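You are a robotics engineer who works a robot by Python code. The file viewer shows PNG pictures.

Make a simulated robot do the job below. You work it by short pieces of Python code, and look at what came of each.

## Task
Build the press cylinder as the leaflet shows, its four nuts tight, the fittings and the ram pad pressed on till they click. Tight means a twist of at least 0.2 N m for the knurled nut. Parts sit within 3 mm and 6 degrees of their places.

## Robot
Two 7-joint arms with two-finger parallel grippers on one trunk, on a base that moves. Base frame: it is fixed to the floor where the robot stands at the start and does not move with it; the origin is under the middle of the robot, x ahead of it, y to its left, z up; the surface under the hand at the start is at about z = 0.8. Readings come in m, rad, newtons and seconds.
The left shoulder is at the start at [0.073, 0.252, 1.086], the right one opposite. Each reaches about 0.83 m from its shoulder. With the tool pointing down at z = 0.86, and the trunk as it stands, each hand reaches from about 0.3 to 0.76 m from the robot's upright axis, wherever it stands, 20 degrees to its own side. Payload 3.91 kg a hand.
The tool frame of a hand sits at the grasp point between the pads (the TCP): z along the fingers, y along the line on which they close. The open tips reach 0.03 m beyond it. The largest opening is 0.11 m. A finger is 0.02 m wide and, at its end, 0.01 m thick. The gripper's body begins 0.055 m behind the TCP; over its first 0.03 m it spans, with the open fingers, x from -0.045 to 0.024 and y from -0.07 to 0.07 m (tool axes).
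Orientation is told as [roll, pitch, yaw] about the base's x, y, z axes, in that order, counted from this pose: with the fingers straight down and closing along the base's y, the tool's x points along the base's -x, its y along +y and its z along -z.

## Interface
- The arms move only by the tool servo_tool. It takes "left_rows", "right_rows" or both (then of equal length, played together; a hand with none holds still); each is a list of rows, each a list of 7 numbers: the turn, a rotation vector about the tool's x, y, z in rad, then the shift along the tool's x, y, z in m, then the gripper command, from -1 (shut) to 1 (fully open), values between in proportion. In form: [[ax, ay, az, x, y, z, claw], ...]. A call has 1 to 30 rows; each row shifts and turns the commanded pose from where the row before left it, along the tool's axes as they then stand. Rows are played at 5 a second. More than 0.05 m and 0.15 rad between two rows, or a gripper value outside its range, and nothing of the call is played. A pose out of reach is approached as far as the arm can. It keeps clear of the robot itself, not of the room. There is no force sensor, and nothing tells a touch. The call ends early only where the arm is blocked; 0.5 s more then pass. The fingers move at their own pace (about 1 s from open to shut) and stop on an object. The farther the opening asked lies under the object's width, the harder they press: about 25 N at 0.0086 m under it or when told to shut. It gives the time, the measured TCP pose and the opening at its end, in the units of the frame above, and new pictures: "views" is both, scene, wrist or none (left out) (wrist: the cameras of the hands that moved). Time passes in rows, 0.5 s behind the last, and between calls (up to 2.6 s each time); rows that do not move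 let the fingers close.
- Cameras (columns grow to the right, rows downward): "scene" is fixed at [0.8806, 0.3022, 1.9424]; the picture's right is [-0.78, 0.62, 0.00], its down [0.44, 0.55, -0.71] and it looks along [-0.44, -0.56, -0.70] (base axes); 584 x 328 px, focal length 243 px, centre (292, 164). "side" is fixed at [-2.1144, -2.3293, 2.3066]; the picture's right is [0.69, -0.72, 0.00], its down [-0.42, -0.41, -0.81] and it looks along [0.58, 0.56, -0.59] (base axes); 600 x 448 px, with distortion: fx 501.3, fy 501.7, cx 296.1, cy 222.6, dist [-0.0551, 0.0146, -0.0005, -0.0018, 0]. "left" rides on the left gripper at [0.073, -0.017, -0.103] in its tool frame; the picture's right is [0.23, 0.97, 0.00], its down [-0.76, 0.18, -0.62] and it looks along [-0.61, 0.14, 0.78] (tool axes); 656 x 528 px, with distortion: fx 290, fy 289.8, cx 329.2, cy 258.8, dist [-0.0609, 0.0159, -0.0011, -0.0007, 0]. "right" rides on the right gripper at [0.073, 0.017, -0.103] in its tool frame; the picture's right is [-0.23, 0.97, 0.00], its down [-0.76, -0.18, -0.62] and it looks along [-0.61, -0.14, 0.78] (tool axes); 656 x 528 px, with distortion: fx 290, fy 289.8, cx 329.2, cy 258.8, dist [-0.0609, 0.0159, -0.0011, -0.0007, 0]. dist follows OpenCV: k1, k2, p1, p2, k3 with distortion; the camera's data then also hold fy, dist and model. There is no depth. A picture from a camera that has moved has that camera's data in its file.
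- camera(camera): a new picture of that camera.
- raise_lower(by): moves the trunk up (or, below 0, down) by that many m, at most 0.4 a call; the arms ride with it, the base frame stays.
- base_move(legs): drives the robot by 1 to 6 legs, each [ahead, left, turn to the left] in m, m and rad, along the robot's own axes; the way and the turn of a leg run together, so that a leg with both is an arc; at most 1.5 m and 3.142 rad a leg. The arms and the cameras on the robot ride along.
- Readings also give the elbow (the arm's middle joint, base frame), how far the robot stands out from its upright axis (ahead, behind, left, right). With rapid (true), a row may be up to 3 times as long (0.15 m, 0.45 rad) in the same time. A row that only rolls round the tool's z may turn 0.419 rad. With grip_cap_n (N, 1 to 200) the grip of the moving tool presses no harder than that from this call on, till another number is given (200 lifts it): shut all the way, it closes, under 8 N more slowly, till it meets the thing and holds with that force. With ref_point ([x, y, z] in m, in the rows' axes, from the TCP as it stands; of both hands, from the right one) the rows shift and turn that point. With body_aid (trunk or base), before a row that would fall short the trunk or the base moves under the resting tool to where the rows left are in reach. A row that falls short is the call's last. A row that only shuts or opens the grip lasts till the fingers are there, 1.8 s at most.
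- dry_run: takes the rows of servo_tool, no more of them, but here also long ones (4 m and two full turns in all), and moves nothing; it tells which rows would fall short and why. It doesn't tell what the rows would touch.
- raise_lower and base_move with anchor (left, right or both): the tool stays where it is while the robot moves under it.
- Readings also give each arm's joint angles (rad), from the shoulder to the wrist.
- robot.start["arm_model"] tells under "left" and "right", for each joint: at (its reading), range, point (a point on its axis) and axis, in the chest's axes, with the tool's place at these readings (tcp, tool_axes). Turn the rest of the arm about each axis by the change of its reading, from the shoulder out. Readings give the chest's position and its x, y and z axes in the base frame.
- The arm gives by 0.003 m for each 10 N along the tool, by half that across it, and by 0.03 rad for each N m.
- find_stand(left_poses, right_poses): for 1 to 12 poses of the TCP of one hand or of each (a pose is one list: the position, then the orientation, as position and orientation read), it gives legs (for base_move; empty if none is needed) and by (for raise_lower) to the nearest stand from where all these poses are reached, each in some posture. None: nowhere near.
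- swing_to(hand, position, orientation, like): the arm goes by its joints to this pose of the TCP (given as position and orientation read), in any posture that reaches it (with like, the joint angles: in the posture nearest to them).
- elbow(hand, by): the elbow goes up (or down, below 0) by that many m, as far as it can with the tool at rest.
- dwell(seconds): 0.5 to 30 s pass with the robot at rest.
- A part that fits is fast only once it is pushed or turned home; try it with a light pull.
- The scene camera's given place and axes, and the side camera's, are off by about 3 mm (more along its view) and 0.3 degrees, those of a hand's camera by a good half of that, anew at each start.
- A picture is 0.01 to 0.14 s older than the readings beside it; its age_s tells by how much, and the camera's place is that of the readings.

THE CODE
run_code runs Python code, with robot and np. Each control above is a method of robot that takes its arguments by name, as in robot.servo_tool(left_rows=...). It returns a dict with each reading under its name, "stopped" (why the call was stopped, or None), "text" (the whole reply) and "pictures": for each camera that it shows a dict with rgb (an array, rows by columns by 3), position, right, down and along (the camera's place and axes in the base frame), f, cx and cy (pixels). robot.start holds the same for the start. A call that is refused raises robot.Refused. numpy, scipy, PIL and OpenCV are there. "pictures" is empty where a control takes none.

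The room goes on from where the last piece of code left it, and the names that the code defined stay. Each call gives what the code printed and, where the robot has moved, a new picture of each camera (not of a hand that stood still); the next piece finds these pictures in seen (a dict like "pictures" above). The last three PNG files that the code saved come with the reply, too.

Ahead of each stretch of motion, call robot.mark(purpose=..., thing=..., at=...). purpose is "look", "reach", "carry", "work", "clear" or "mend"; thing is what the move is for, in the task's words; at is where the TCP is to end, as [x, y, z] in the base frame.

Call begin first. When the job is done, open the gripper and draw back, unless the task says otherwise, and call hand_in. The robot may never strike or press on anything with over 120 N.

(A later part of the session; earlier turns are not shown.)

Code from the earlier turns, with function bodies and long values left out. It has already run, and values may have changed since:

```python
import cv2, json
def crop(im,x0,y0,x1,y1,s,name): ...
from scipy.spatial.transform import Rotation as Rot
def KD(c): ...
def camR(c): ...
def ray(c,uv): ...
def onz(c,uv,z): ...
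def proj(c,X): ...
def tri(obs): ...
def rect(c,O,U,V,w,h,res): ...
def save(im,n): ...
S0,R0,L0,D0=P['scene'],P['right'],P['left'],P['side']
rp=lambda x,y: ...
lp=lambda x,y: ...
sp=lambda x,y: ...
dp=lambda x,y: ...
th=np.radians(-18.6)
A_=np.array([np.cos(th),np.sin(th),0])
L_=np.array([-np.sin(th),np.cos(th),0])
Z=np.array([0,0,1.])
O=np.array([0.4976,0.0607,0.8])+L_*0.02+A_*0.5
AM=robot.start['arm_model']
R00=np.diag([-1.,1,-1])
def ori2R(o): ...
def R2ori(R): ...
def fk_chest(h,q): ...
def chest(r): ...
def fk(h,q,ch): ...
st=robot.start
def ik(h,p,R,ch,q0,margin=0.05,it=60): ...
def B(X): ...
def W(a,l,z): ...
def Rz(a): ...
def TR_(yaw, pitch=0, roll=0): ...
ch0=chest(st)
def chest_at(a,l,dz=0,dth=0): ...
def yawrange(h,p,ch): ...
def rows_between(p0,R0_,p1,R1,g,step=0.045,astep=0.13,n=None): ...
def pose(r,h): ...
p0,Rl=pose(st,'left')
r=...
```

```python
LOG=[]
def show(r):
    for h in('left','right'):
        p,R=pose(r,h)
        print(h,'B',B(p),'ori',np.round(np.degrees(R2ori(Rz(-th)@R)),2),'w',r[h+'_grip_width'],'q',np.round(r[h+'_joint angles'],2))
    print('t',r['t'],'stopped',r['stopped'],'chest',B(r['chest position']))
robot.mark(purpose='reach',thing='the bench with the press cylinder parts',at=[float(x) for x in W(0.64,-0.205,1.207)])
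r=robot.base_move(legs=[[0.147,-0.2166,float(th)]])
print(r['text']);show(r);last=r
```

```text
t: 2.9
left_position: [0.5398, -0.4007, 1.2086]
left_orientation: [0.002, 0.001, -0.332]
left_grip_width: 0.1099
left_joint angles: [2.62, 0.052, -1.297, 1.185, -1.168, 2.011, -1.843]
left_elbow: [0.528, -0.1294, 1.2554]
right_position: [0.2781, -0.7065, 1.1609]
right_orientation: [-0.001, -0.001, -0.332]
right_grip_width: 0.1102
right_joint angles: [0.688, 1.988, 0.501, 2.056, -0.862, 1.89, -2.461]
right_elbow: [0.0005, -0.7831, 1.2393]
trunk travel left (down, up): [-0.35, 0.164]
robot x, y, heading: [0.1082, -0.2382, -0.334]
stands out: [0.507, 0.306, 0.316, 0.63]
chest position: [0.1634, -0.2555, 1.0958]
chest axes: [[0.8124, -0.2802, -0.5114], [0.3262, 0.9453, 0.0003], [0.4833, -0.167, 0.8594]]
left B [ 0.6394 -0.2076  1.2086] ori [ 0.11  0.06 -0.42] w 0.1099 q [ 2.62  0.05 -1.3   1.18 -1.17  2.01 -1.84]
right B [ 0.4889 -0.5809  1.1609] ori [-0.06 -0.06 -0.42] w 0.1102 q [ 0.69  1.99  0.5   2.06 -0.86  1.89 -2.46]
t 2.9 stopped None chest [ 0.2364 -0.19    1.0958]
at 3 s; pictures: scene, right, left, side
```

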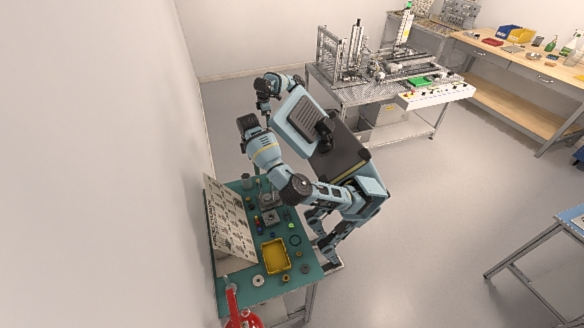

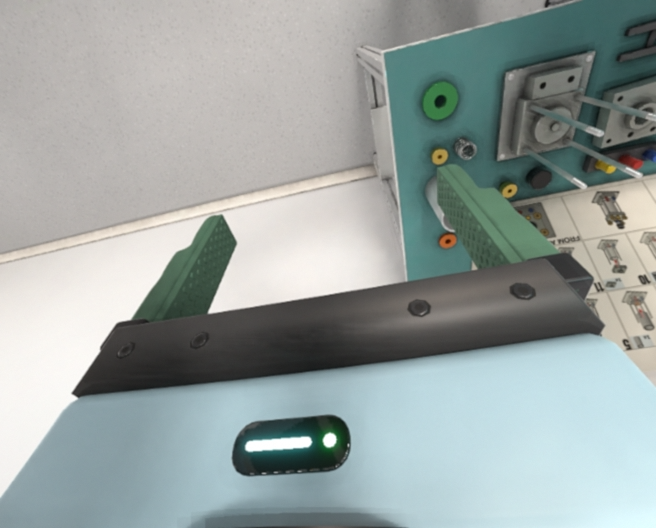

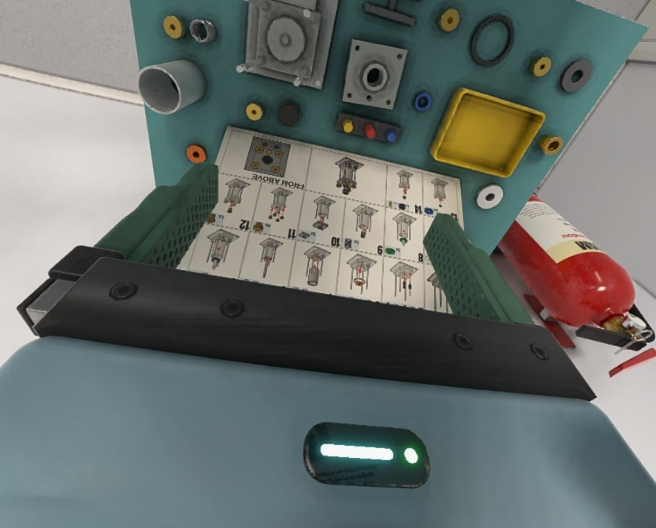

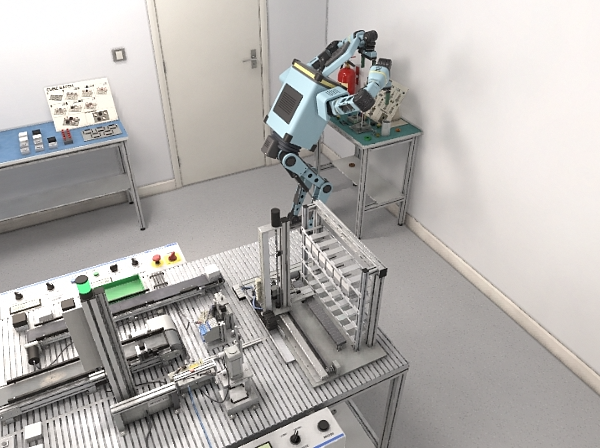

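```python
L1,R1,S1=seen['left'],seen['right'],seen['scene']
HIST={'L0':L0,'R0':R0,'S0':S0,'L1':L1,'R1':R1}
U=-L_;V=-(A_*0.5+Z*0.866)
LO=W(0.8785,0.055,1.071)
def leaf(c,x0=-0.01,y0=-0.01,w=0.45,h=0.34,res=0.00035): return rect(c,LO+U*x0+V*y0,U,V,w,h,res)
# several stills of the resting camera, averaged against grain
def still(cam,n=4):
    cs=[robot.camera(camera=cam)['pictures'][cam] for _ in range(n)]
    c=dict(cs[-1]);c['rgb']=np.mean([x['rgb'] for x in cs],0).round().astype(np.uint8);return c
r=robot.camera(camera='left');print(r['text'])
save(leaf(L1),'a.png')
save(rect(L1,O+Z*0.005,-L_,-A_,0.76,0.52,0.0006),'b.png')
```

```text
taken
at 3 s; pictures: a.png, b.png
```

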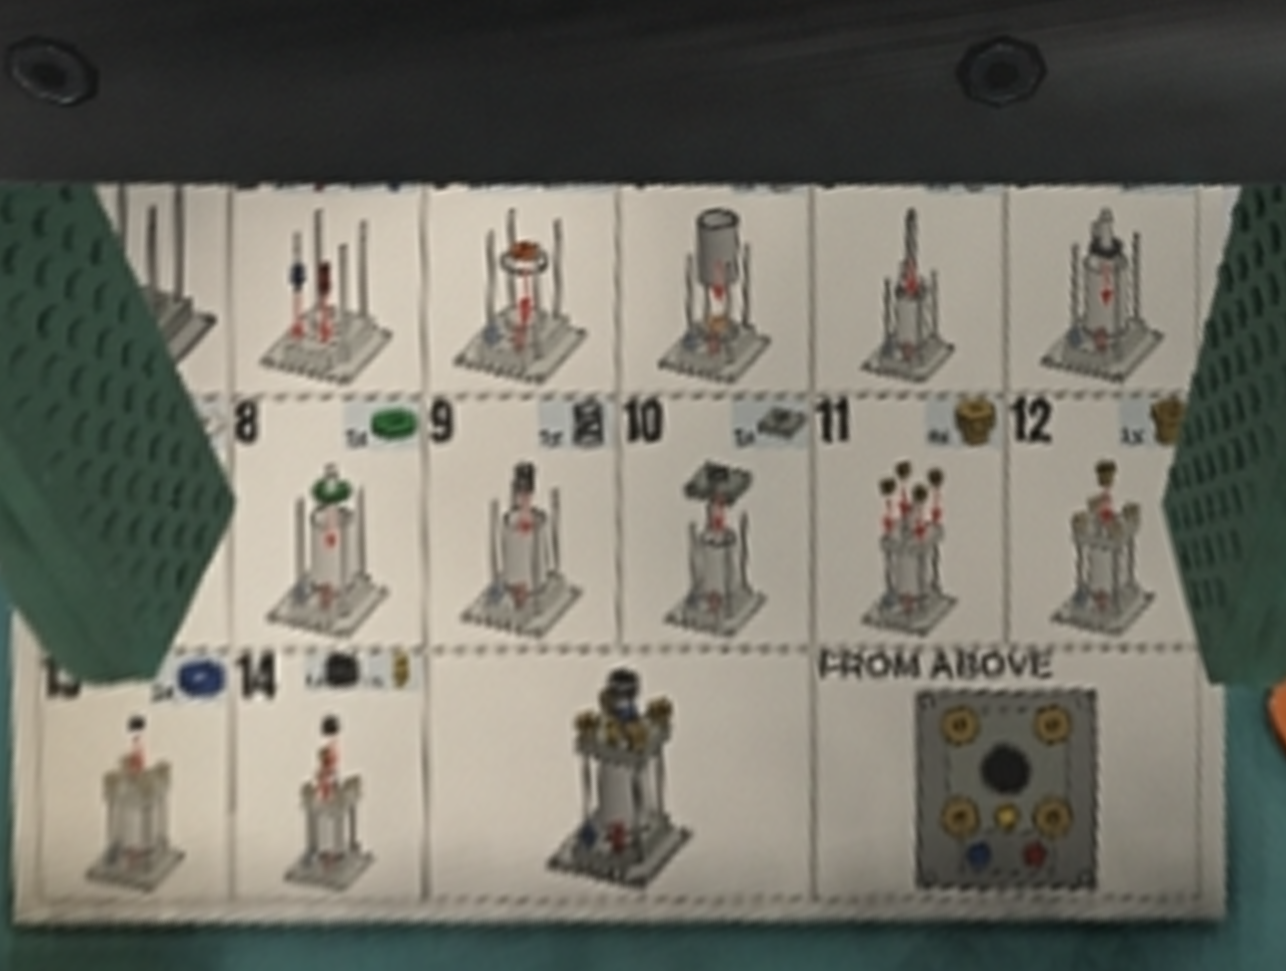

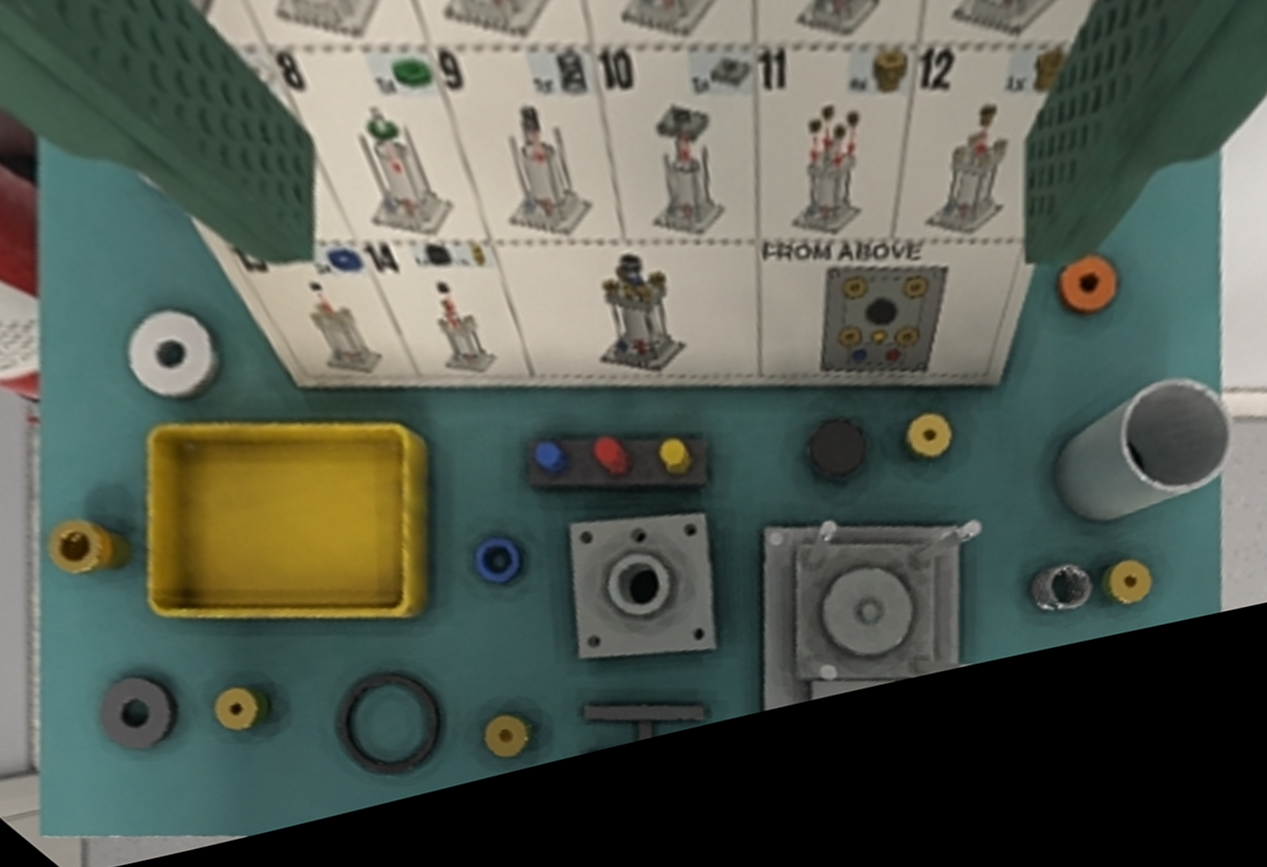

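```python
CAMT={}
for h,c in (('left',L0),('right',R0)):
    p,R=pose(st,h);CAMT[h]=(R.T@(c['position']-p),R.T@camR(c));print(CAMT[h])
def simcam(h,p,R,rgb=None):
    c=dict(L0);t,Q=CAMT[h];M=R@Q
    c.update(position=p+R@t,right=M[:,0],down=M[:,1],along=M[:,2],rgb=rgb);return c
mL=np.full((528,656,3),255,np.uint8)
cv2.fillPoly(mL,[np.array([(0,250),(95,243),(140,195),(200,163),(218,165),(216,207),(185,272),(465,318),(422,243),(440,212),(455,215),(505,270),(535,322),(656,340),(656,528),(0,528)])],(0,0,0))
outs=[]
for (a,l,z,pt) in [(0.72,-0.13,1.10,45),(0.72,-0.13,1.09,52),(0.70,-0.13,1.13,45),(0.74,-0.13,1.08,55)]:
    c=simcam('left',W(a,l,z),TR_(0,pt),mL)
    m=leaf(c,res=0.0007);b=leaf(L1,res=0.0007)
    outs.append((b*(0.25+0.75*m/255.)).astype(np.uint8));print(B(c['position']),ik('left',W(a,l,z),TR_(0,pt),chest(last),last['left_joint angles']))
save(np.vstack([np.hstack(outs[:2]),np.hstack(outs[2:])]),'a.png')
```

```text
(array([ 0.0722, -0.0168, -0.1034]), array([[ 0.2273, -0.7636, -0.6044],
       [ 0.9738,  0.179 ,  0.1401],
       [ 0.0012, -0.6204,  0.7842]]))
(array([ 0.075 ,  0.0169, -0.1033]), array([[-0.2255, -0.7605, -0.6089],
       [ 0.9742, -0.1758, -0.1413],
       [ 0.0004, -0.6251,  0.7806]]))
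[ 0.5958 -0.1468  1.1221] (array([ 2.5267,  0.4424, -1.568 ,  1.9483, -1.9357,  1.5551, -1.6267]), np.float64(8.412299427352641e-07))
[ 0.594  -0.1468  1.0968] (array([ 2.5232,  0.4503, -1.6232,  2.0346, -2.0864,  1.5419, -1.5314]), np.float64(3.0341297742854517e-05))
[ 0.5758 -0.1468  1.1521] (array([ 2.5835,  0.4433, -1.521 ,  1.9637, -1.8619,  1.6044, -1.627 ]), np.float64(0.00020668421454222877))
[ 0.6138 -0.1468  1.0802] (array([ 2.4954,  0.4461, -1.662 ,  2.0095, -2.1834,  1.5043, -1.5264]), np.float64(7.133256727745609e-05))
at 3 s; pictures: a.png
```

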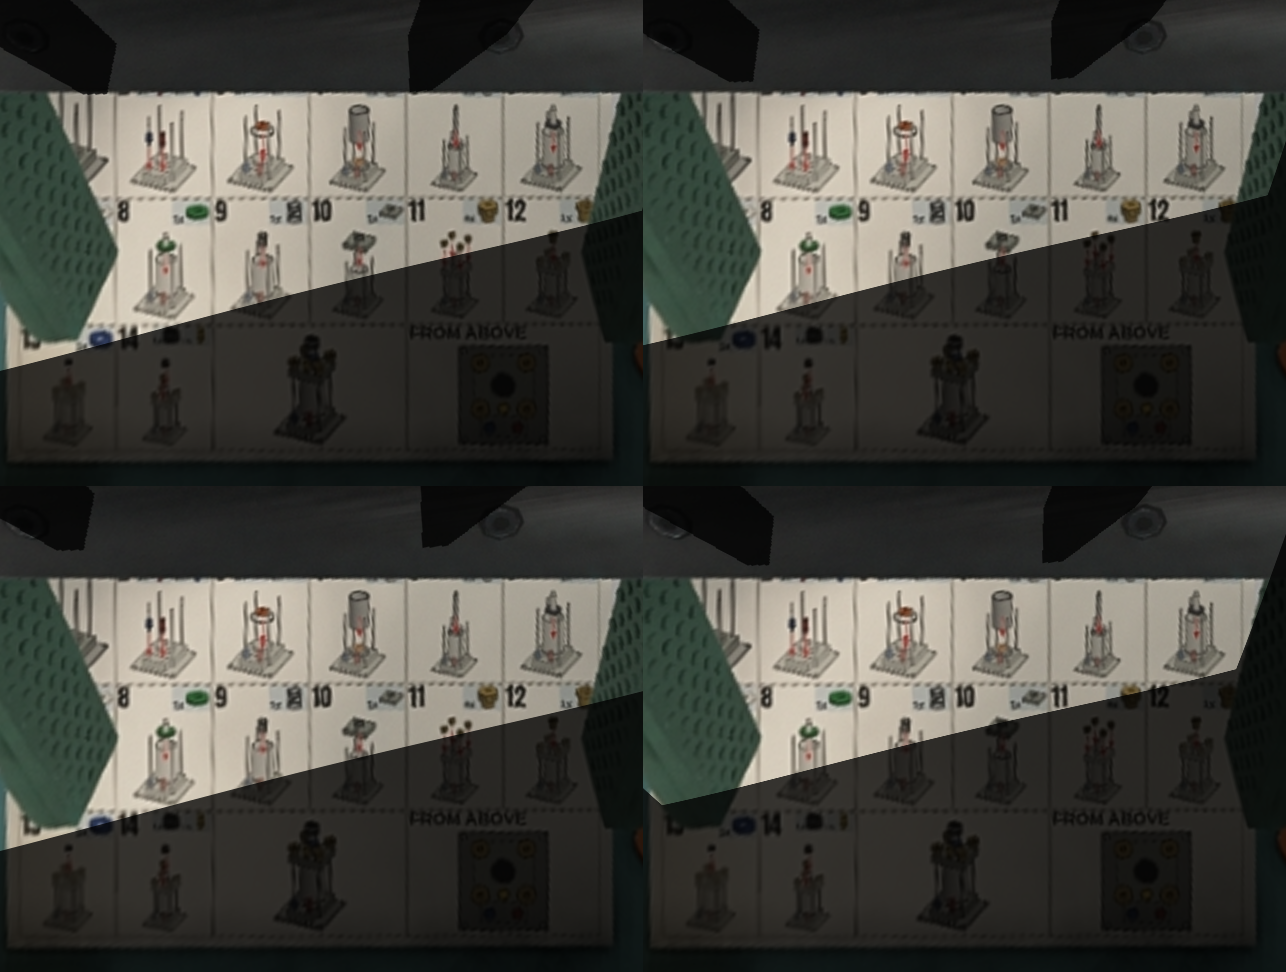

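```python
CMD={h:list(pose(last,h))+[1.0] for h in('left','right')}
def gw(w): return float(np.clip(w/0.11*2-1,-1,1))
def slerp(Ra,Rb,s): return Ra@Rot.from_rotvec(s*Rot.from_matrix(Ra.T@Rb).as_rotvec()).as_matrix()
def plan(h,wps,v=0.04,w=0.125,blend=0.03,vend=None,start=None):
    """wps: list of (p,R,g); None keeps the value. Returns poses per row along a corner-rounded path."""
    cur=start or CMD[h];N=[list(cur)]
    for wp in wps:
        wp=list(wp)+[None]*(3-len(wp))
        N.append([N[-1][i] if wp[i] is None else wp[i] for i in range(3)])
    L=[max(np.linalg.norm(b[0]-a[0]),np.linalg.norm(Rot.from_matrix(a[1].T@b[1]).as_rotvec())*v/w,1e-6) for a,b in zip(N,N[1:])]
    S=np.r_[0,np.cumsum(L)]
    def lin(s):
        i=min(np.searchsorted(S,s,'right')-1,len(L)-1);u=(s-S[i])/L[i];a,b=N[i],N[i+1]
        return [a[0]+(b[0]-a[0])*u,slerp(a[1],b[1],u),a[2]+(b[2]-a[2])*u]
    def at(s):
        for k in range(1,len(N)-1):
            b=min(blend,L[k-1]/2,L[k]/2)
            if abs(s-S[k])<b:
                u=(s-S[k]+b)/(2*b);a=lin(S[k]-b);m=N[k];c=lin(S[k]+b)
                return [(1-u)**2*a[0]+2*u*(1-u)*m[0]+u*u*c[0],slerp(slerp(a[1],m[1],u),slerp(m[1],c[1],u),u),lin(s)[2]]
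        return lin(s)
    T=S[-1];ve=vend or v*0.3
    n=1
    while True:
        sp_=np.minimum(np.minimum(v,v*0.45*(1+np.arange(n))),ve*(1.7**np.arange(n))[::-1])
        if sp_.sum()>=T-1e-9:break
        n+=1
    ss=np.cumsum(sp_)/sp_.sum()*T
    return [at(min(s,T)) for s in ss]
def torows(cur,ps):
    out=[];p,R=cur[0],cur[1]
    for q,Q,g in ps:
        out.append([float(x) for x in list(Rot.from_matrix(R.T@Q).as_rotvec())+list(R.T@(q-p))+[np.clip(g,-1,1)]]);p,R=q,Q
    return out
def play(left=None,right=None,views='wrist',quiet=False,**kw):
    global last
    PS={h:list(x) for h,x in(('left',left),('right',right)) if x}
    n=max(len(x) for x in PS.values())
    for h in PS: PS[h]+= [PS[h][-1]]*(n-len(PS[h]))
    for i in range(0,n,30):
        a={h+'_rows':torows(CMD[h],PS[h][i:i+30]) for h in PS}
        r=robot.servo_tool(**a,views=views if i+30>=n else 'none',**kw);last=r
        for h in PS: CMD[h]=list(PS[h][i:i+30][-1])
        LOG.append(({h:list(CMD[h]) for h in CMD},r))
        if r['stopped']:
            print('STOPPED',r['text'])
            for h in PS: CMD[h][:2]=pose(r,h)
            break
    if not quiet:
        for h in PS:
            p,R=pose(r,h)
            print(h,'B',B(p),'err mm',np.round(B(p-CMD[h][0])*1e3,1),'deg',np.round(np.degrees(B(Rot.from_matrix(R@CMD[h][1].T).as_rotvec())),2),'w',r[h+'_grip_width'],'q',np.round(r[h+'_joint angles'],2),'t',r['t'])
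    return r
def dry(left=None,right=None):
    PS={h:list(x) for h,x in(('left',left),('right',right)) if x}
    n=max(len(x) for x in PS.values())
    for h in PS: PS[h]+= [PS[h][-1]]*(n-len(PS[h]))
    idx=sorted(set(np.linspace(0,n-1,min(n,30)).round().astype(int)))
    r=robot.dry_run(**{h+'_rows':torows(CMD[h],[PS[h][i] for i in idx]) for h in PS});print('dry',n,r['text']);return r
def mark(p,t,at): robot.mark(purpose=p,thing=t,at=[float(x) for x in at])
ps=plan('left',[(W(0.72,-0.13,1.10),TR_(0,46))])
dry(left=ps)
mark('look','the leaflet',ps[-1][0])
r=play(left=ps);print(r['text'])
L2=r['pictures']['left'];HIST['L2']=L2
save(leaf(L2,y0=-0.01,h=0.24,res=0.0003),'a.png')
```

```text
dry 9 every row is in reach
left B [ 0.7195 -0.1302  1.0993] err mm [-0.5 -0.2 -0.7] deg [-0.2   0.05  0.17] w 0.1099 q [ 2.54  0.44 -1.58  1.96 -1.94  1.54 -1.61] t 5.0
t: 5.0
left_position: [0.6404, -0.3529, 1.0993]
left_orientation: [-0.005, -0.802, -0.318]
left_grip_width: 0.1099
left_joint angles: [2.539, 0.445, -1.581, 1.955, -1.944, 1.543, -1.614]
left_elbow: [0.5667, -0.0071, 1.2138]
right_position: [0.278, -0.7062, 1.1612]
right_orientation: [-0.001, -0.001, -0.332]
right_grip_width: 0.1102
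right_joint angles: [0.689, 1.99, 0.503, 2.053, -0.859, 1.894, -2.461]
right_elbow: [0.0027, -0.7823, 1.2348]
left joints allow a turn about the tool's z of: [1.396, -4.887]
trunk travel left (down, up): [-0.35, 0.164]
robot x, y, heading: [0.1083, -0.2384, -0.334]
stands out: [0.569, 0.307, 0.425, 0.629]
chest position: [0.1621, -0.2556, 1.0959]
chest axes: [[0.8116, -0.2802, -0.5126], [0.3263, 0.9453, -0.0001], [0.4846, -0.1672, 0.8586]]
at 5 s; pictures: scene, left, side, a.png
```

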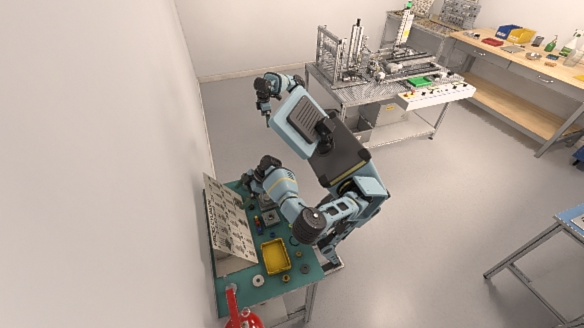

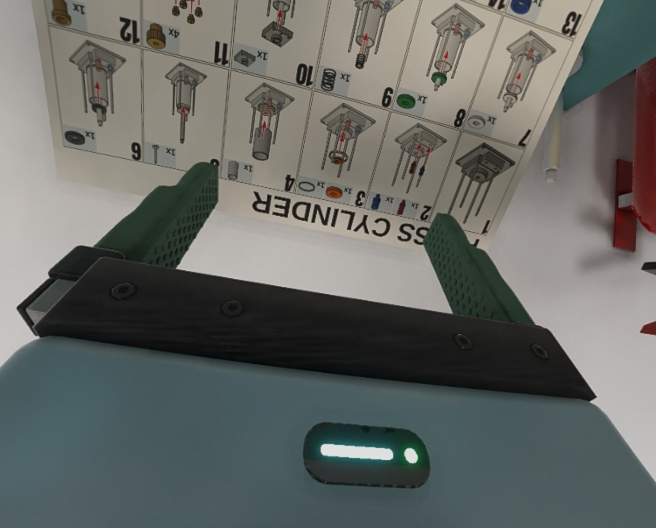

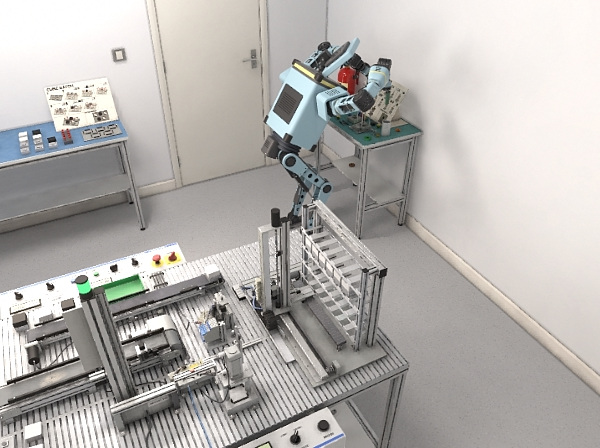

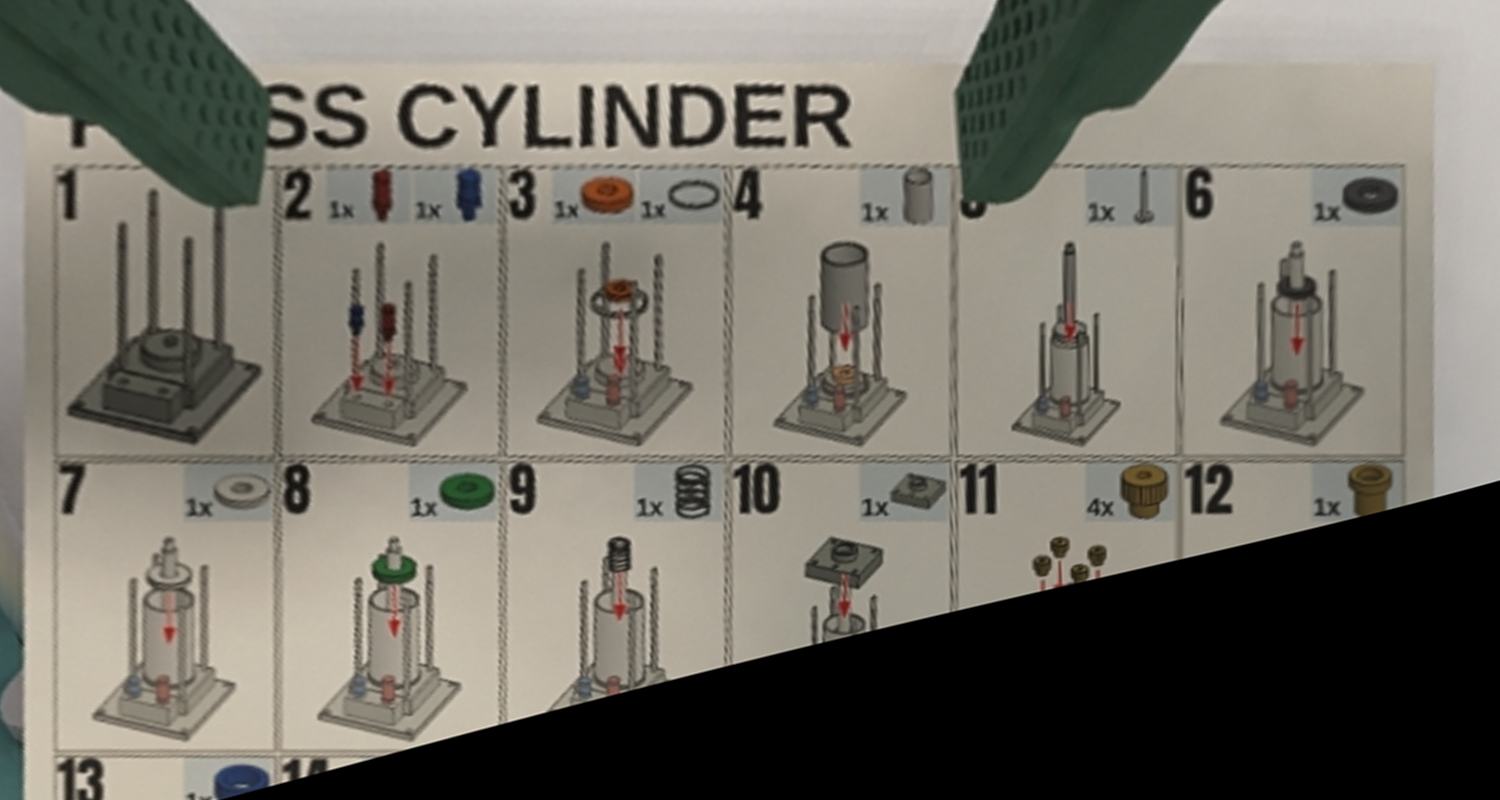

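```python
L2s=still('left',6)
save(leaf(L2s,x0=0.0,y0=0.035,w=0.22,h=0.095,res=0.00014),'a.png')
save(leaf(L2s,x0=0.205,y0=0.035,w=0.22,h=0.125,res=0.00014),'b.png')
crop(R1['rgb'][::-1,::-1],0,300,260,500,6,'c.png')
p,R=pose(last,'left');print(R.T@(L2['position']-p),R.T@camR(L2));print(L2['position'],L2s['position'])
```

```text
[ 0.0721 -0.0176 -0.105 ] [[ 0.2251 -0.7631 -0.6058]
 [ 0.9743  0.1772  0.1388]
 [ 0.0015 -0.6215  0.7834]]
[ 0.5157 -0.3298  1.1206] [ 0.5157 -0.3298  1.1206]
at 5 s; pictures: a.png, b.png, c.png
```

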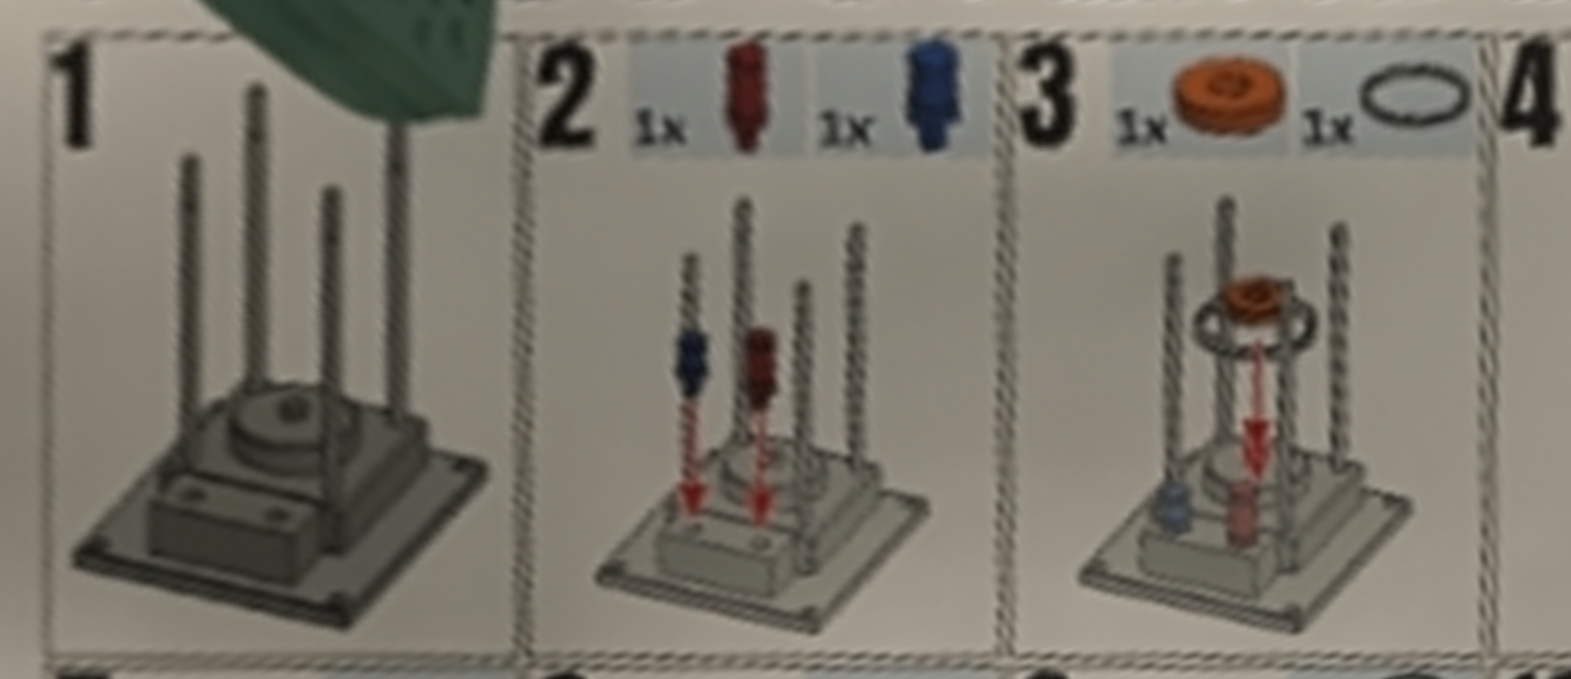

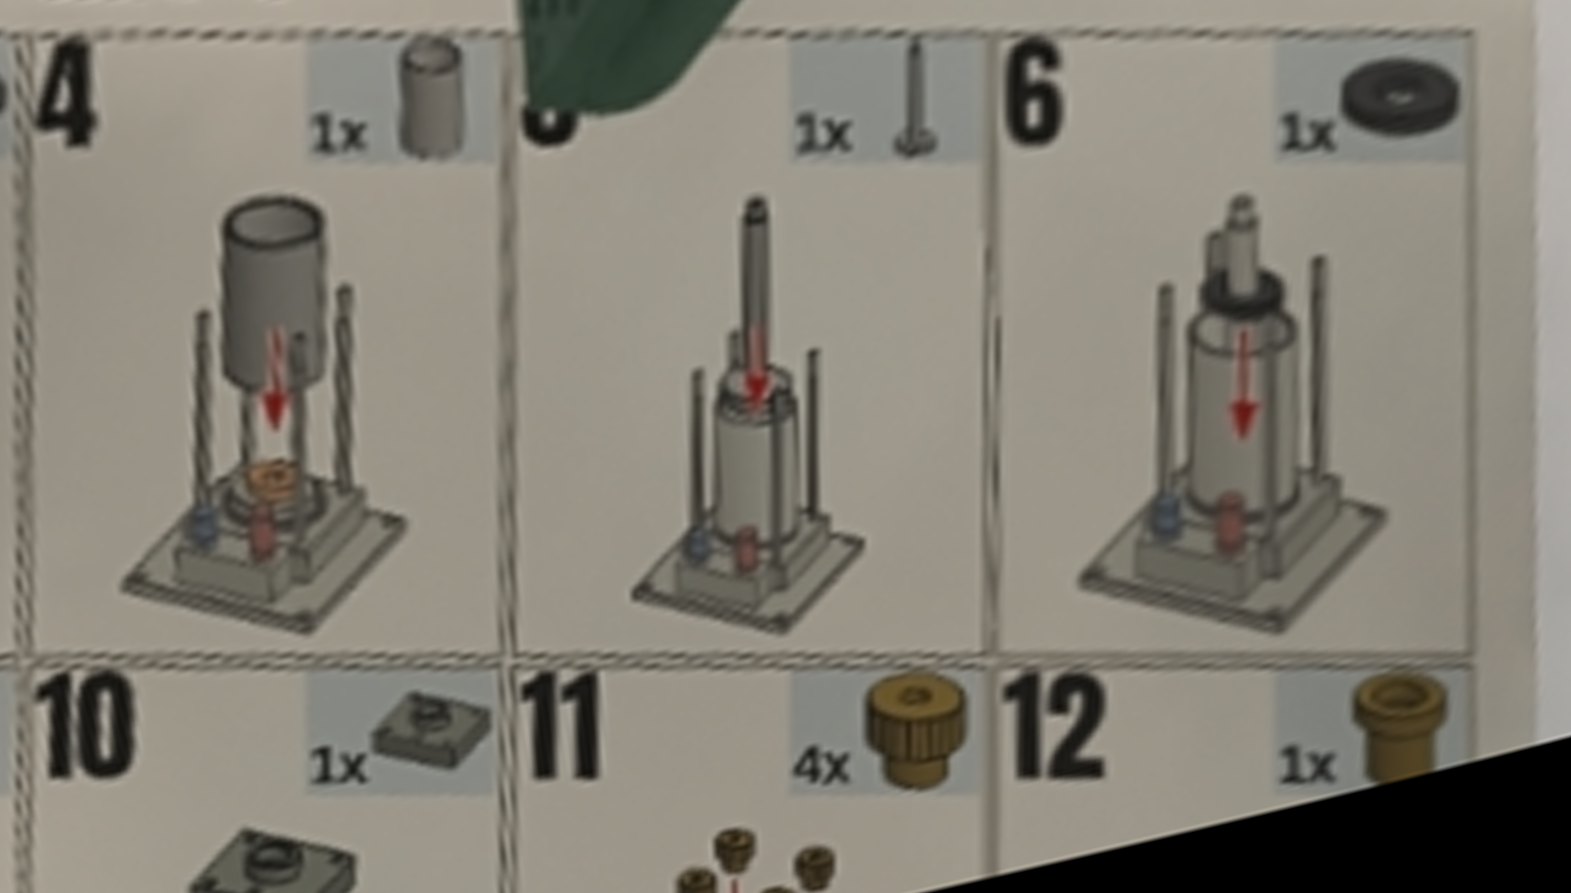

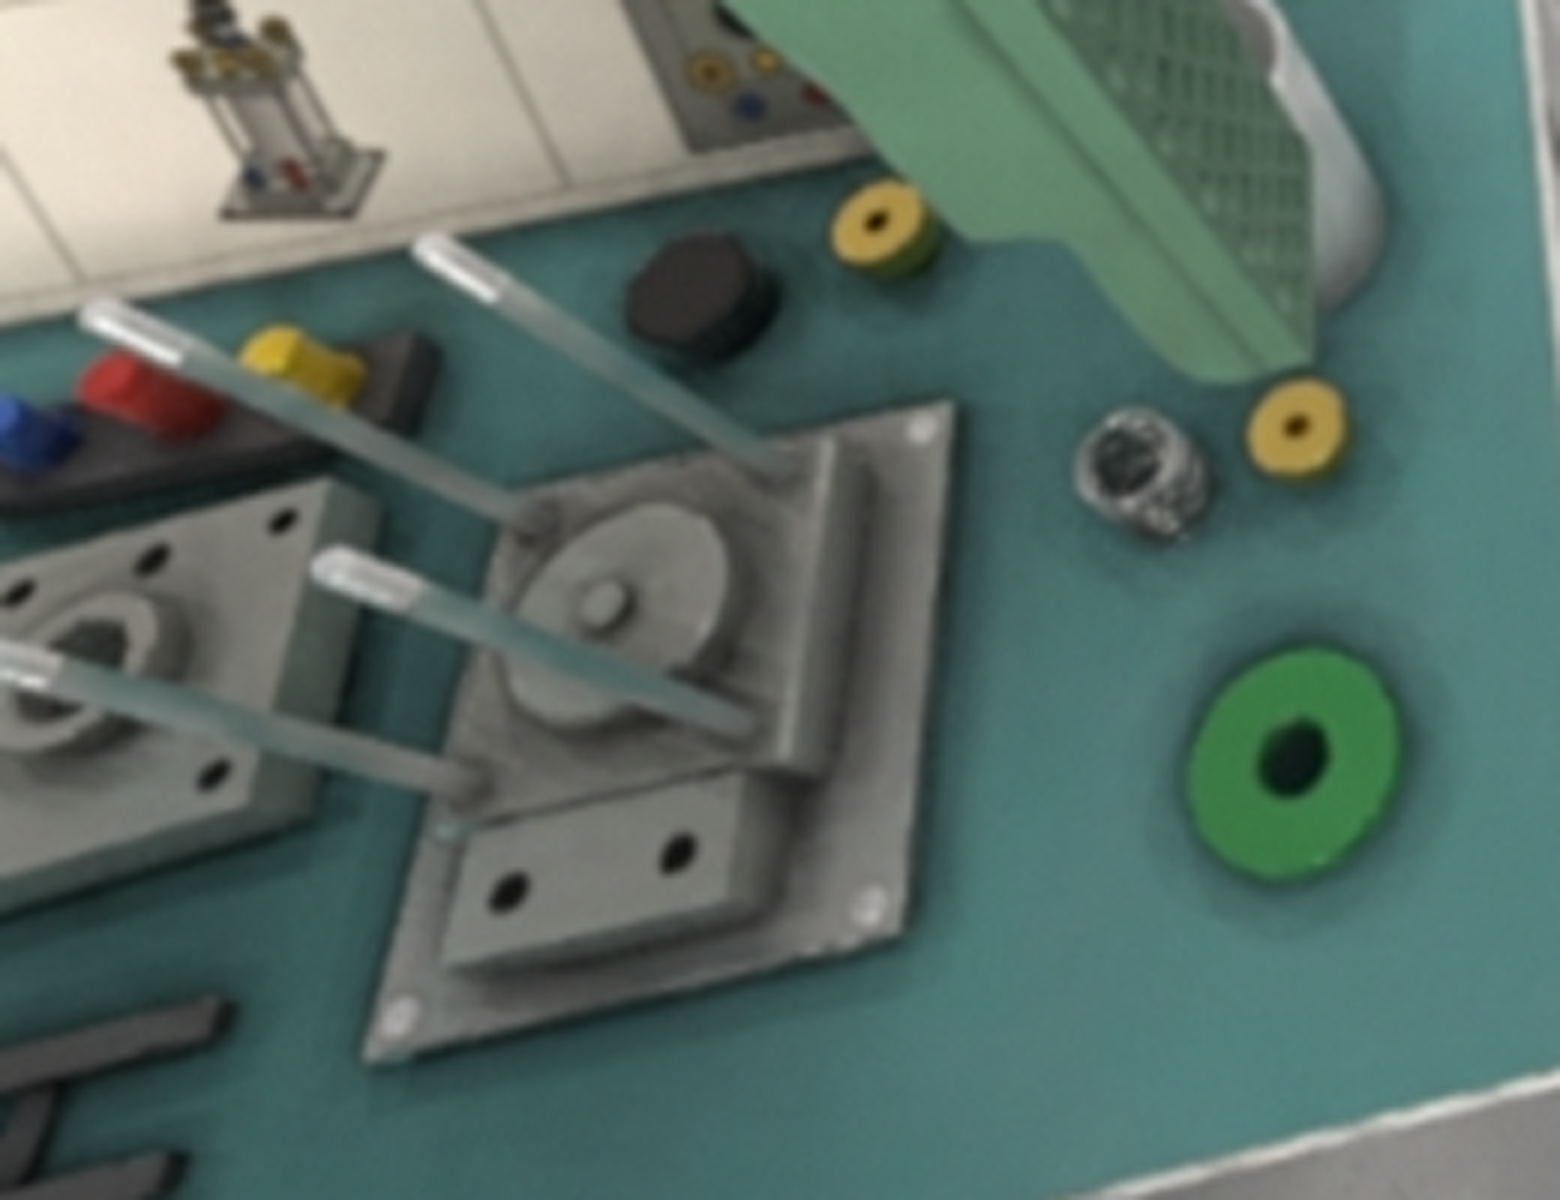

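```python
def nomcam(h,rgb=None):
    s=1 if h=='left' else -1
    c=dict(L0);al=np.array([-0.6063,0.1402*s,0.7827]);ri=np.array([0.2252*s,0.9743,0]);al/=np.linalg.norm(al);ri-=al*(al@ri);ri/=np.linalg.norm(ri)
    c.update(position=np.array([0.073,-0.017*s,-0.103]),right=ri,down=np.cross(al,ri),along=al,rgb=rgb);return c
def grid(im,O0,res,step=0.01,col=(255,255,0),labels=True,su=1,sv=1):
    im=im.copy();H,W_=im.shape[:2];ov=im.copy()
    for k in range(-200,200):
        x=(k*step-O0[0])/res*su;y=(k*step-O0[1])/res*sv
        if 0<=x<W_: cv2.line(ov,(int(round(x)),0),(int(round(x)),H),col,1);cv2.putText(im,'%d'%round(k*step*1e3),(int(x)+2,12),0,0.4,col,1);cv2.putText(ov,'%d'%round(k*step*1e3),(int(x)+2,12),0,0.4,col,1)
        if 0<=y<H: cv2.line(ov,(0,int(round(y))),(W_,int(round(y))),col,1);cv2.putText(im,'%d'%round(k*step*1e3),(2,int(y)-2),0,0.4,col,1);cv2.putText(ov,'%d'%round(k*step*1e3),(2,int(y)-2),0,0.4,col,1)
    return cv2.addWeighted(im,0.7,ov,0.3,0)
br=lambda im,g=0.6:(255*(im/255.)**g).astype(np.uint8)
ims=[]
for h,c in(('left',L2s),('right',R1)):
    n=nomcam(h,br(c['rgb']))
    ims.append(grid(rect(n,[0.01,-0.09,-0.06],[0,1,0],[0,0,1],0.18,0.10,0.00015),(-0.09,-0.06),0.00015))
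save(np.vstack(ims),'a.png')
```

```text
at 5 s; pictures: a.png
```

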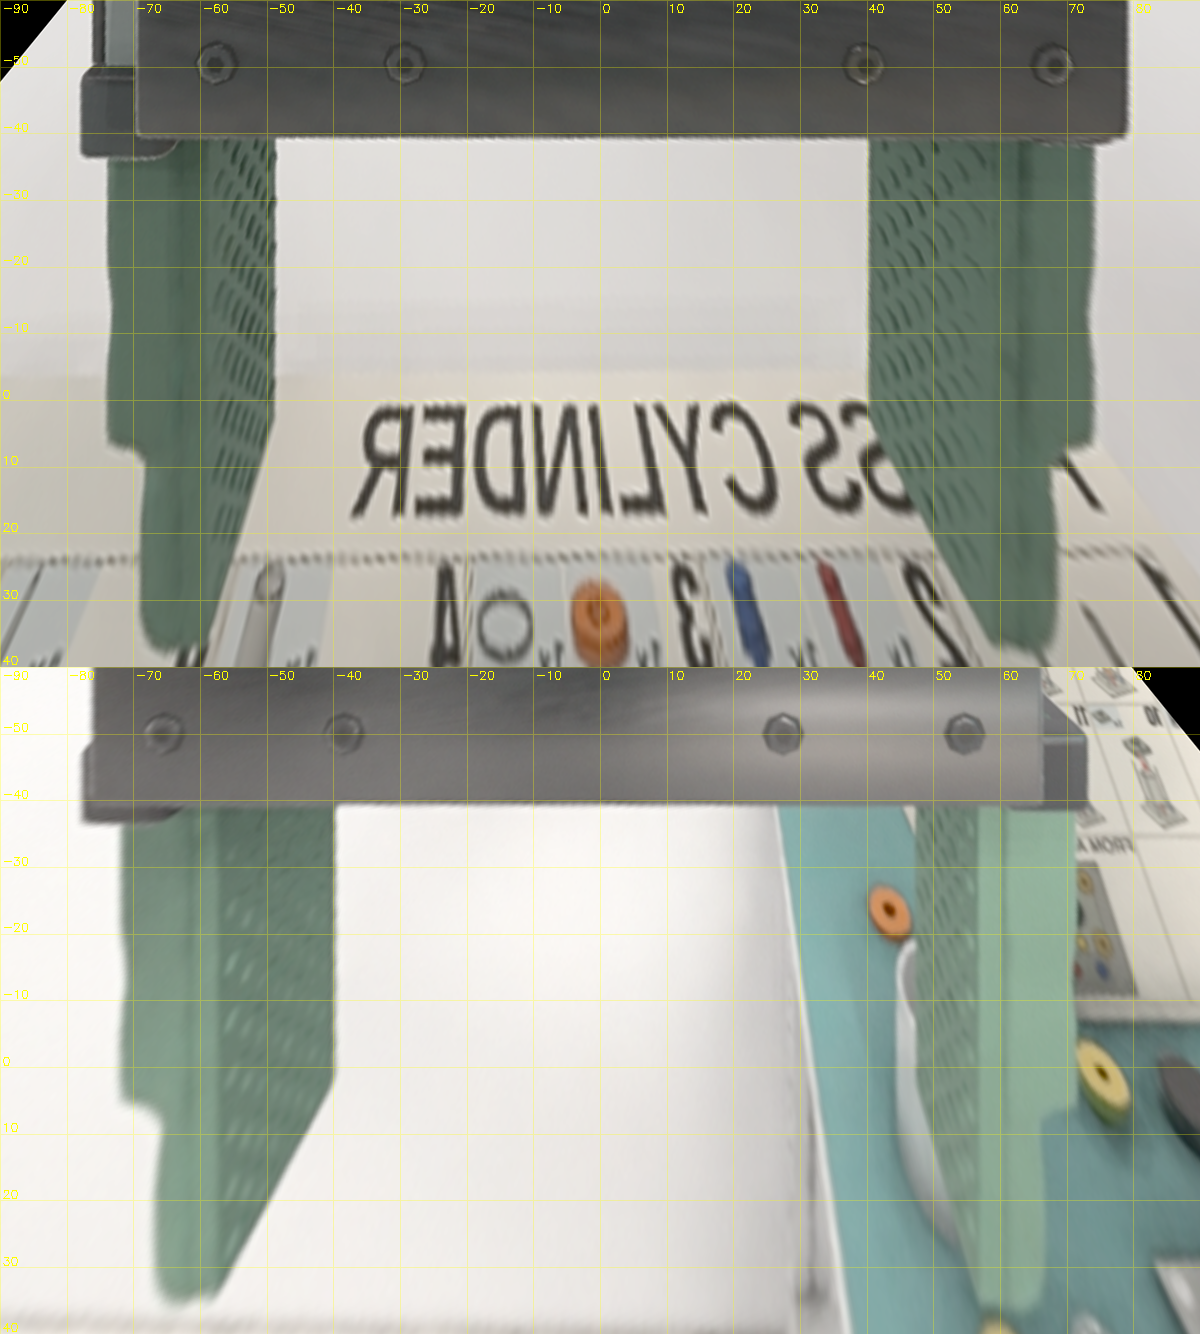

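```python
ch=chest(last);qR=np.array(last['right_joint angles'])
def swingpath(h,q0,q1):
    out=[]
    for s in np.linspace(0,1,11):
        p,R,pts,_=fk(h,q0+(q1-q0)*s,ch);out.append(np.r_[B(p),B(R[:,2]),B(pts[3])])
    return np.array(out)
pw=W(0.53,-0.46,0.95);Rw=TR_(90,35)
for seed in ([1.9,0.9,-1.4,2.0,-1.4,1.0,2.6],[1.9,0.9,-1.4,2.0,1.7,-1.0,-0.4]):
    q,e=ik('right',pw,Rw,ch,seed,it=200);print(np.round(q,2),e);print(np.round(swingpath('right',qR,q),2))
    for p,R in [((0.782,-0.417,0.831),TR_(90)),((0.585,-0.281,1.03),TR_(90)),((0.585,-0.281,0.91),TR_(90)),((0.675,-0.43,0.9),TR_(90)),((0.585,-0.281,1.11),TR_(90)),((0.527,-0.43,0.831),TR_(90))]:
        q2,e=ik('right',W(*p),R,ch,q,it=200);print('   ',p,np.round(q2,2),round(e,4))
crop(seen['scene']['rgb'],225,60,325,215,7,'a.png')
```

```text
[ 1.92  1.5  -1.31  2.33 -1.09  1.2   2.32] 1.309345412425224e-06
[[ 0.49 -0.58  1.16 -0.   -0.   -1.    0.25 -0.74  1.24]
 [ 0.49 -0.59  1.14  0.02  0.07 -1.    0.24 -0.75  1.22]
 [ 0.5  -0.59  1.11  0.03  0.14 -0.99  0.23 -0.76  1.2 ]
 [ 0.5  -0.59  1.09  0.05  0.21 -0.98  0.23 -0.76  1.18]
 [ 0.51 -0.59  1.06  0.06  0.28 -0.96  0.23 -0.77  1.16]
 [ 0.52 -0.57  1.04  0.06  0.35 -0.93  0.24 -0.77  1.14]
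 [ 0.52 -0.56  1.02  0.06  0.41 -0.91  0.24 -0.77  1.12]
 [ 0.53 -0.53  1.    0.06  0.46 -0.88  0.25 -0.78  1.11]
 [ 0.53 -0.51  0.98  0.04  0.51 -0.86  0.27 -0.78  1.1 ]
 [ 0.53 -0.49  0.96  0.02  0.55 -0.84  0.28 -0.78  1.09]
 [ 0.53 -0.46  0.95 -0.    0.57 -0.82  0.3  -0.77  1.08]]
    (0.782, -0.417, 0.831) [ 1.96  0.59 -1.52  1.36 -1.69  1.51  2.33] 0.0
    (0.585, -0.281, 1.03) [ 2.76  0.48 -1.87  2.01 -1.03  1.37  2.94] 0.0
    (0.585, -0.281, 0.91) [ 1.7   0.47 -1.09  2.05 -1.77  1.96  2.95] 0.0294
    (0.675, -0.43, 0.9) [ 2.01  0.85 -1.43  1.89 -1.61  1.65  2.59] 0.0
    (0.585, -0.281, 1.11) [ 2.77  0.49 -1.68  1.87 -0.95  1.6   2.92] 0.0001
    (0.527, -0.43, 0.831) [ 1.84  1.07 -1.53  2.42 -1.8   1.54  2.91] 0.0001
[ 1.91  1.5  -1.29  2.33  2.05 -1.2  -0.82] 1.3325486058783397e-06
[[ 0.49 -0.58  1.16 -0.   -0.   -1.    0.25 -0.74  1.24]
 [ 0.49 -0.52  1.16  0.01  0.45 -0.9   0.24 -0.75  1.22]
 [ 0.5  -0.47  1.19  0.06  0.8  -0.6   0.23 -0.76  1.2 ]
 [ 0.53 -0.45  1.23  0.17  0.96 -0.21  0.23 -0.76  1.18]
 [ 0.57 -0.46  1.27  0.36  0.92  0.13  0.23 -0.77  1.16]
 [ 0.62 -0.5   1.27  0.59  0.75  0.3   0.24 -0.77  1.14]
 [ 0.66 -0.53  1.23  0.8   0.56  0.22  0.24 -0.77  1.12]
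 [ 0.68 -0.54  1.15  0.89  0.46 -0.06  0.25 -0.78  1.11]
 [ 0.67 -0.52  1.06  0.78  0.47 -0.41  0.27 -0.78  1.1 ]
 [ 0.62 -0.49  0.99  0.47  0.54 -0.7   0.28 -0.78  1.09]
 [ 0.53 -0.46  0.95 -0.    0.57 -0.82  0.3  -0.77  1.08]]
    (0.782, -0.417, 0.831) [ 1.95  0.59 -1.51  1.36  1.45 -1.52 -0.81] 0.0
    (0.585, -0.281, 1.03) [ 2.29  0.5  -1.35  2.01  1.85 -1.78 -0.02] 0.0003
    (0.585, -0.281, 0.91) [ 2.07  0.53 -1.49  2.1   1.58 -1.64 -0.01] 0.0001
    (0.675, -0.43, 0.9) [ 2.    0.85 -1.42  1.89  1.53 -1.66 -0.55] 0.0
    (0.585, -0.281, 1.11) [ 2.43  0.46 -1.27  1.87  2.   -1.89 -0.06] 0.0
    (0.527, -0.43, 0.831) [ 1.83  1.07 -1.51  2.42  1.34 -1.54 -0.23] 0.0001
at 5 s; pictures: a.png
```

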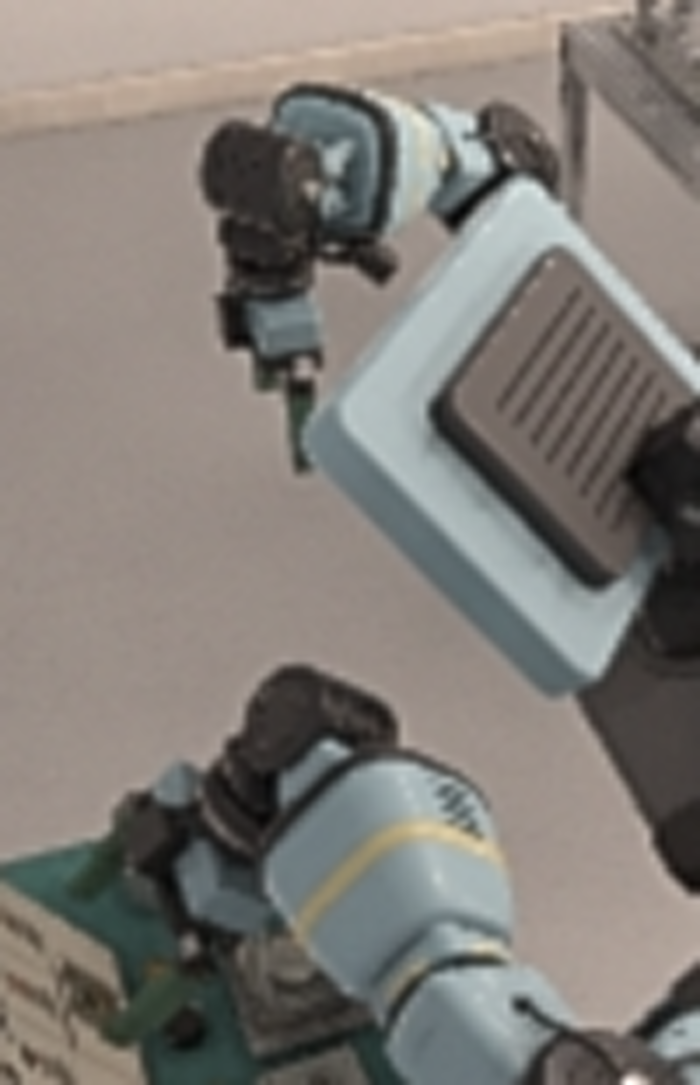

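```python
pw=W(0.52,-0.455,0.965);Rw=TR_(90,35)
q,e=ik('right',pw,Rw,ch,[1.9,0.9,-1.4,2.0,1.7,-1.0,-0.4],it=200);print(np.round(q,2),e)
for s in np.linspace(0.6,1,9):
    p,R,pts,_=fk('right',qR+(q-qR)*s,ch);print(np.round(B(p+R@[0,0.065,0.03]),3),np.round(B(p+R@[0,-0.065,0.03]),3),np.round(B(p+R@[0.09,0.017,-0.1]),3))
mark('reach','the orange bumper (ready pose beside the base)',pw)
try:
    r=robot.swing_to(hand='right',position=[float(x) for x in pw],orientation=[float(x) for x in R2ori(Rw)],like=[float(x) for x in q]);last=r;show(r)
    CMD['right']=[pw,Rw,1.0]
except robot.Refused as ex: print('refused',ex)
```

```text
[ 1.95  1.51 -1.27  2.37  2.08 -1.22 -0.77] 2.1184587791176476e-06
[ 0.713 -0.536  1.206] [ 0.64 -0.47  1.29] [ 0.606 -0.644  1.272]
[ 0.717 -0.539  1.155] [ 0.671 -0.486  1.265] [ 0.623 -0.654  1.229]
[ 0.709 -0.532  1.103] [ 0.696 -0.496  1.227] [ 0.631 -0.655  1.181]
[ 0.689 -0.518  1.052] [ 0.711 -0.498  1.179] [ 0.629 -0.65   1.133]
[ 0.658 -0.499  1.008] [ 0.713 -0.493  1.125] [ 0.618 -0.638  1.088]
[ 0.615 -0.479  0.973] [ 0.702 -0.481  1.07 ] [ 0.597 -0.624  1.05 ]
[ 0.565 -0.46   0.949] [ 0.675 -0.466  1.018] [ 0.569 -0.609  1.021]
[ 0.511 -0.445  0.938] [ 0.636 -0.45   0.974] [ 0.536 -0.595  1.003]
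[ 0.455 -0.438  0.94 ] [ 0.585 -0.438  0.94 ] [ 0.503 -0.586  0.995]
left B [ 0.7194 -0.1305  1.0993] ori [ -0.29 -45.84   0.38] w 0.1099 q [ 2.54  0.44 -1.59  1.96 -1.95  1.53 -1.61]
right B [ 0.5184 -0.4551  0.9647] ori [ -0.23 -34.89  89.99] w 0.1102 q [ 1.78  1.51 -1.12  2.37  2.06 -1.22 -0.77]
t 10.1 stopped None chest [ 0.2356 -0.1907  1.0971]
at 10 s; pictures: scene, right, side
```

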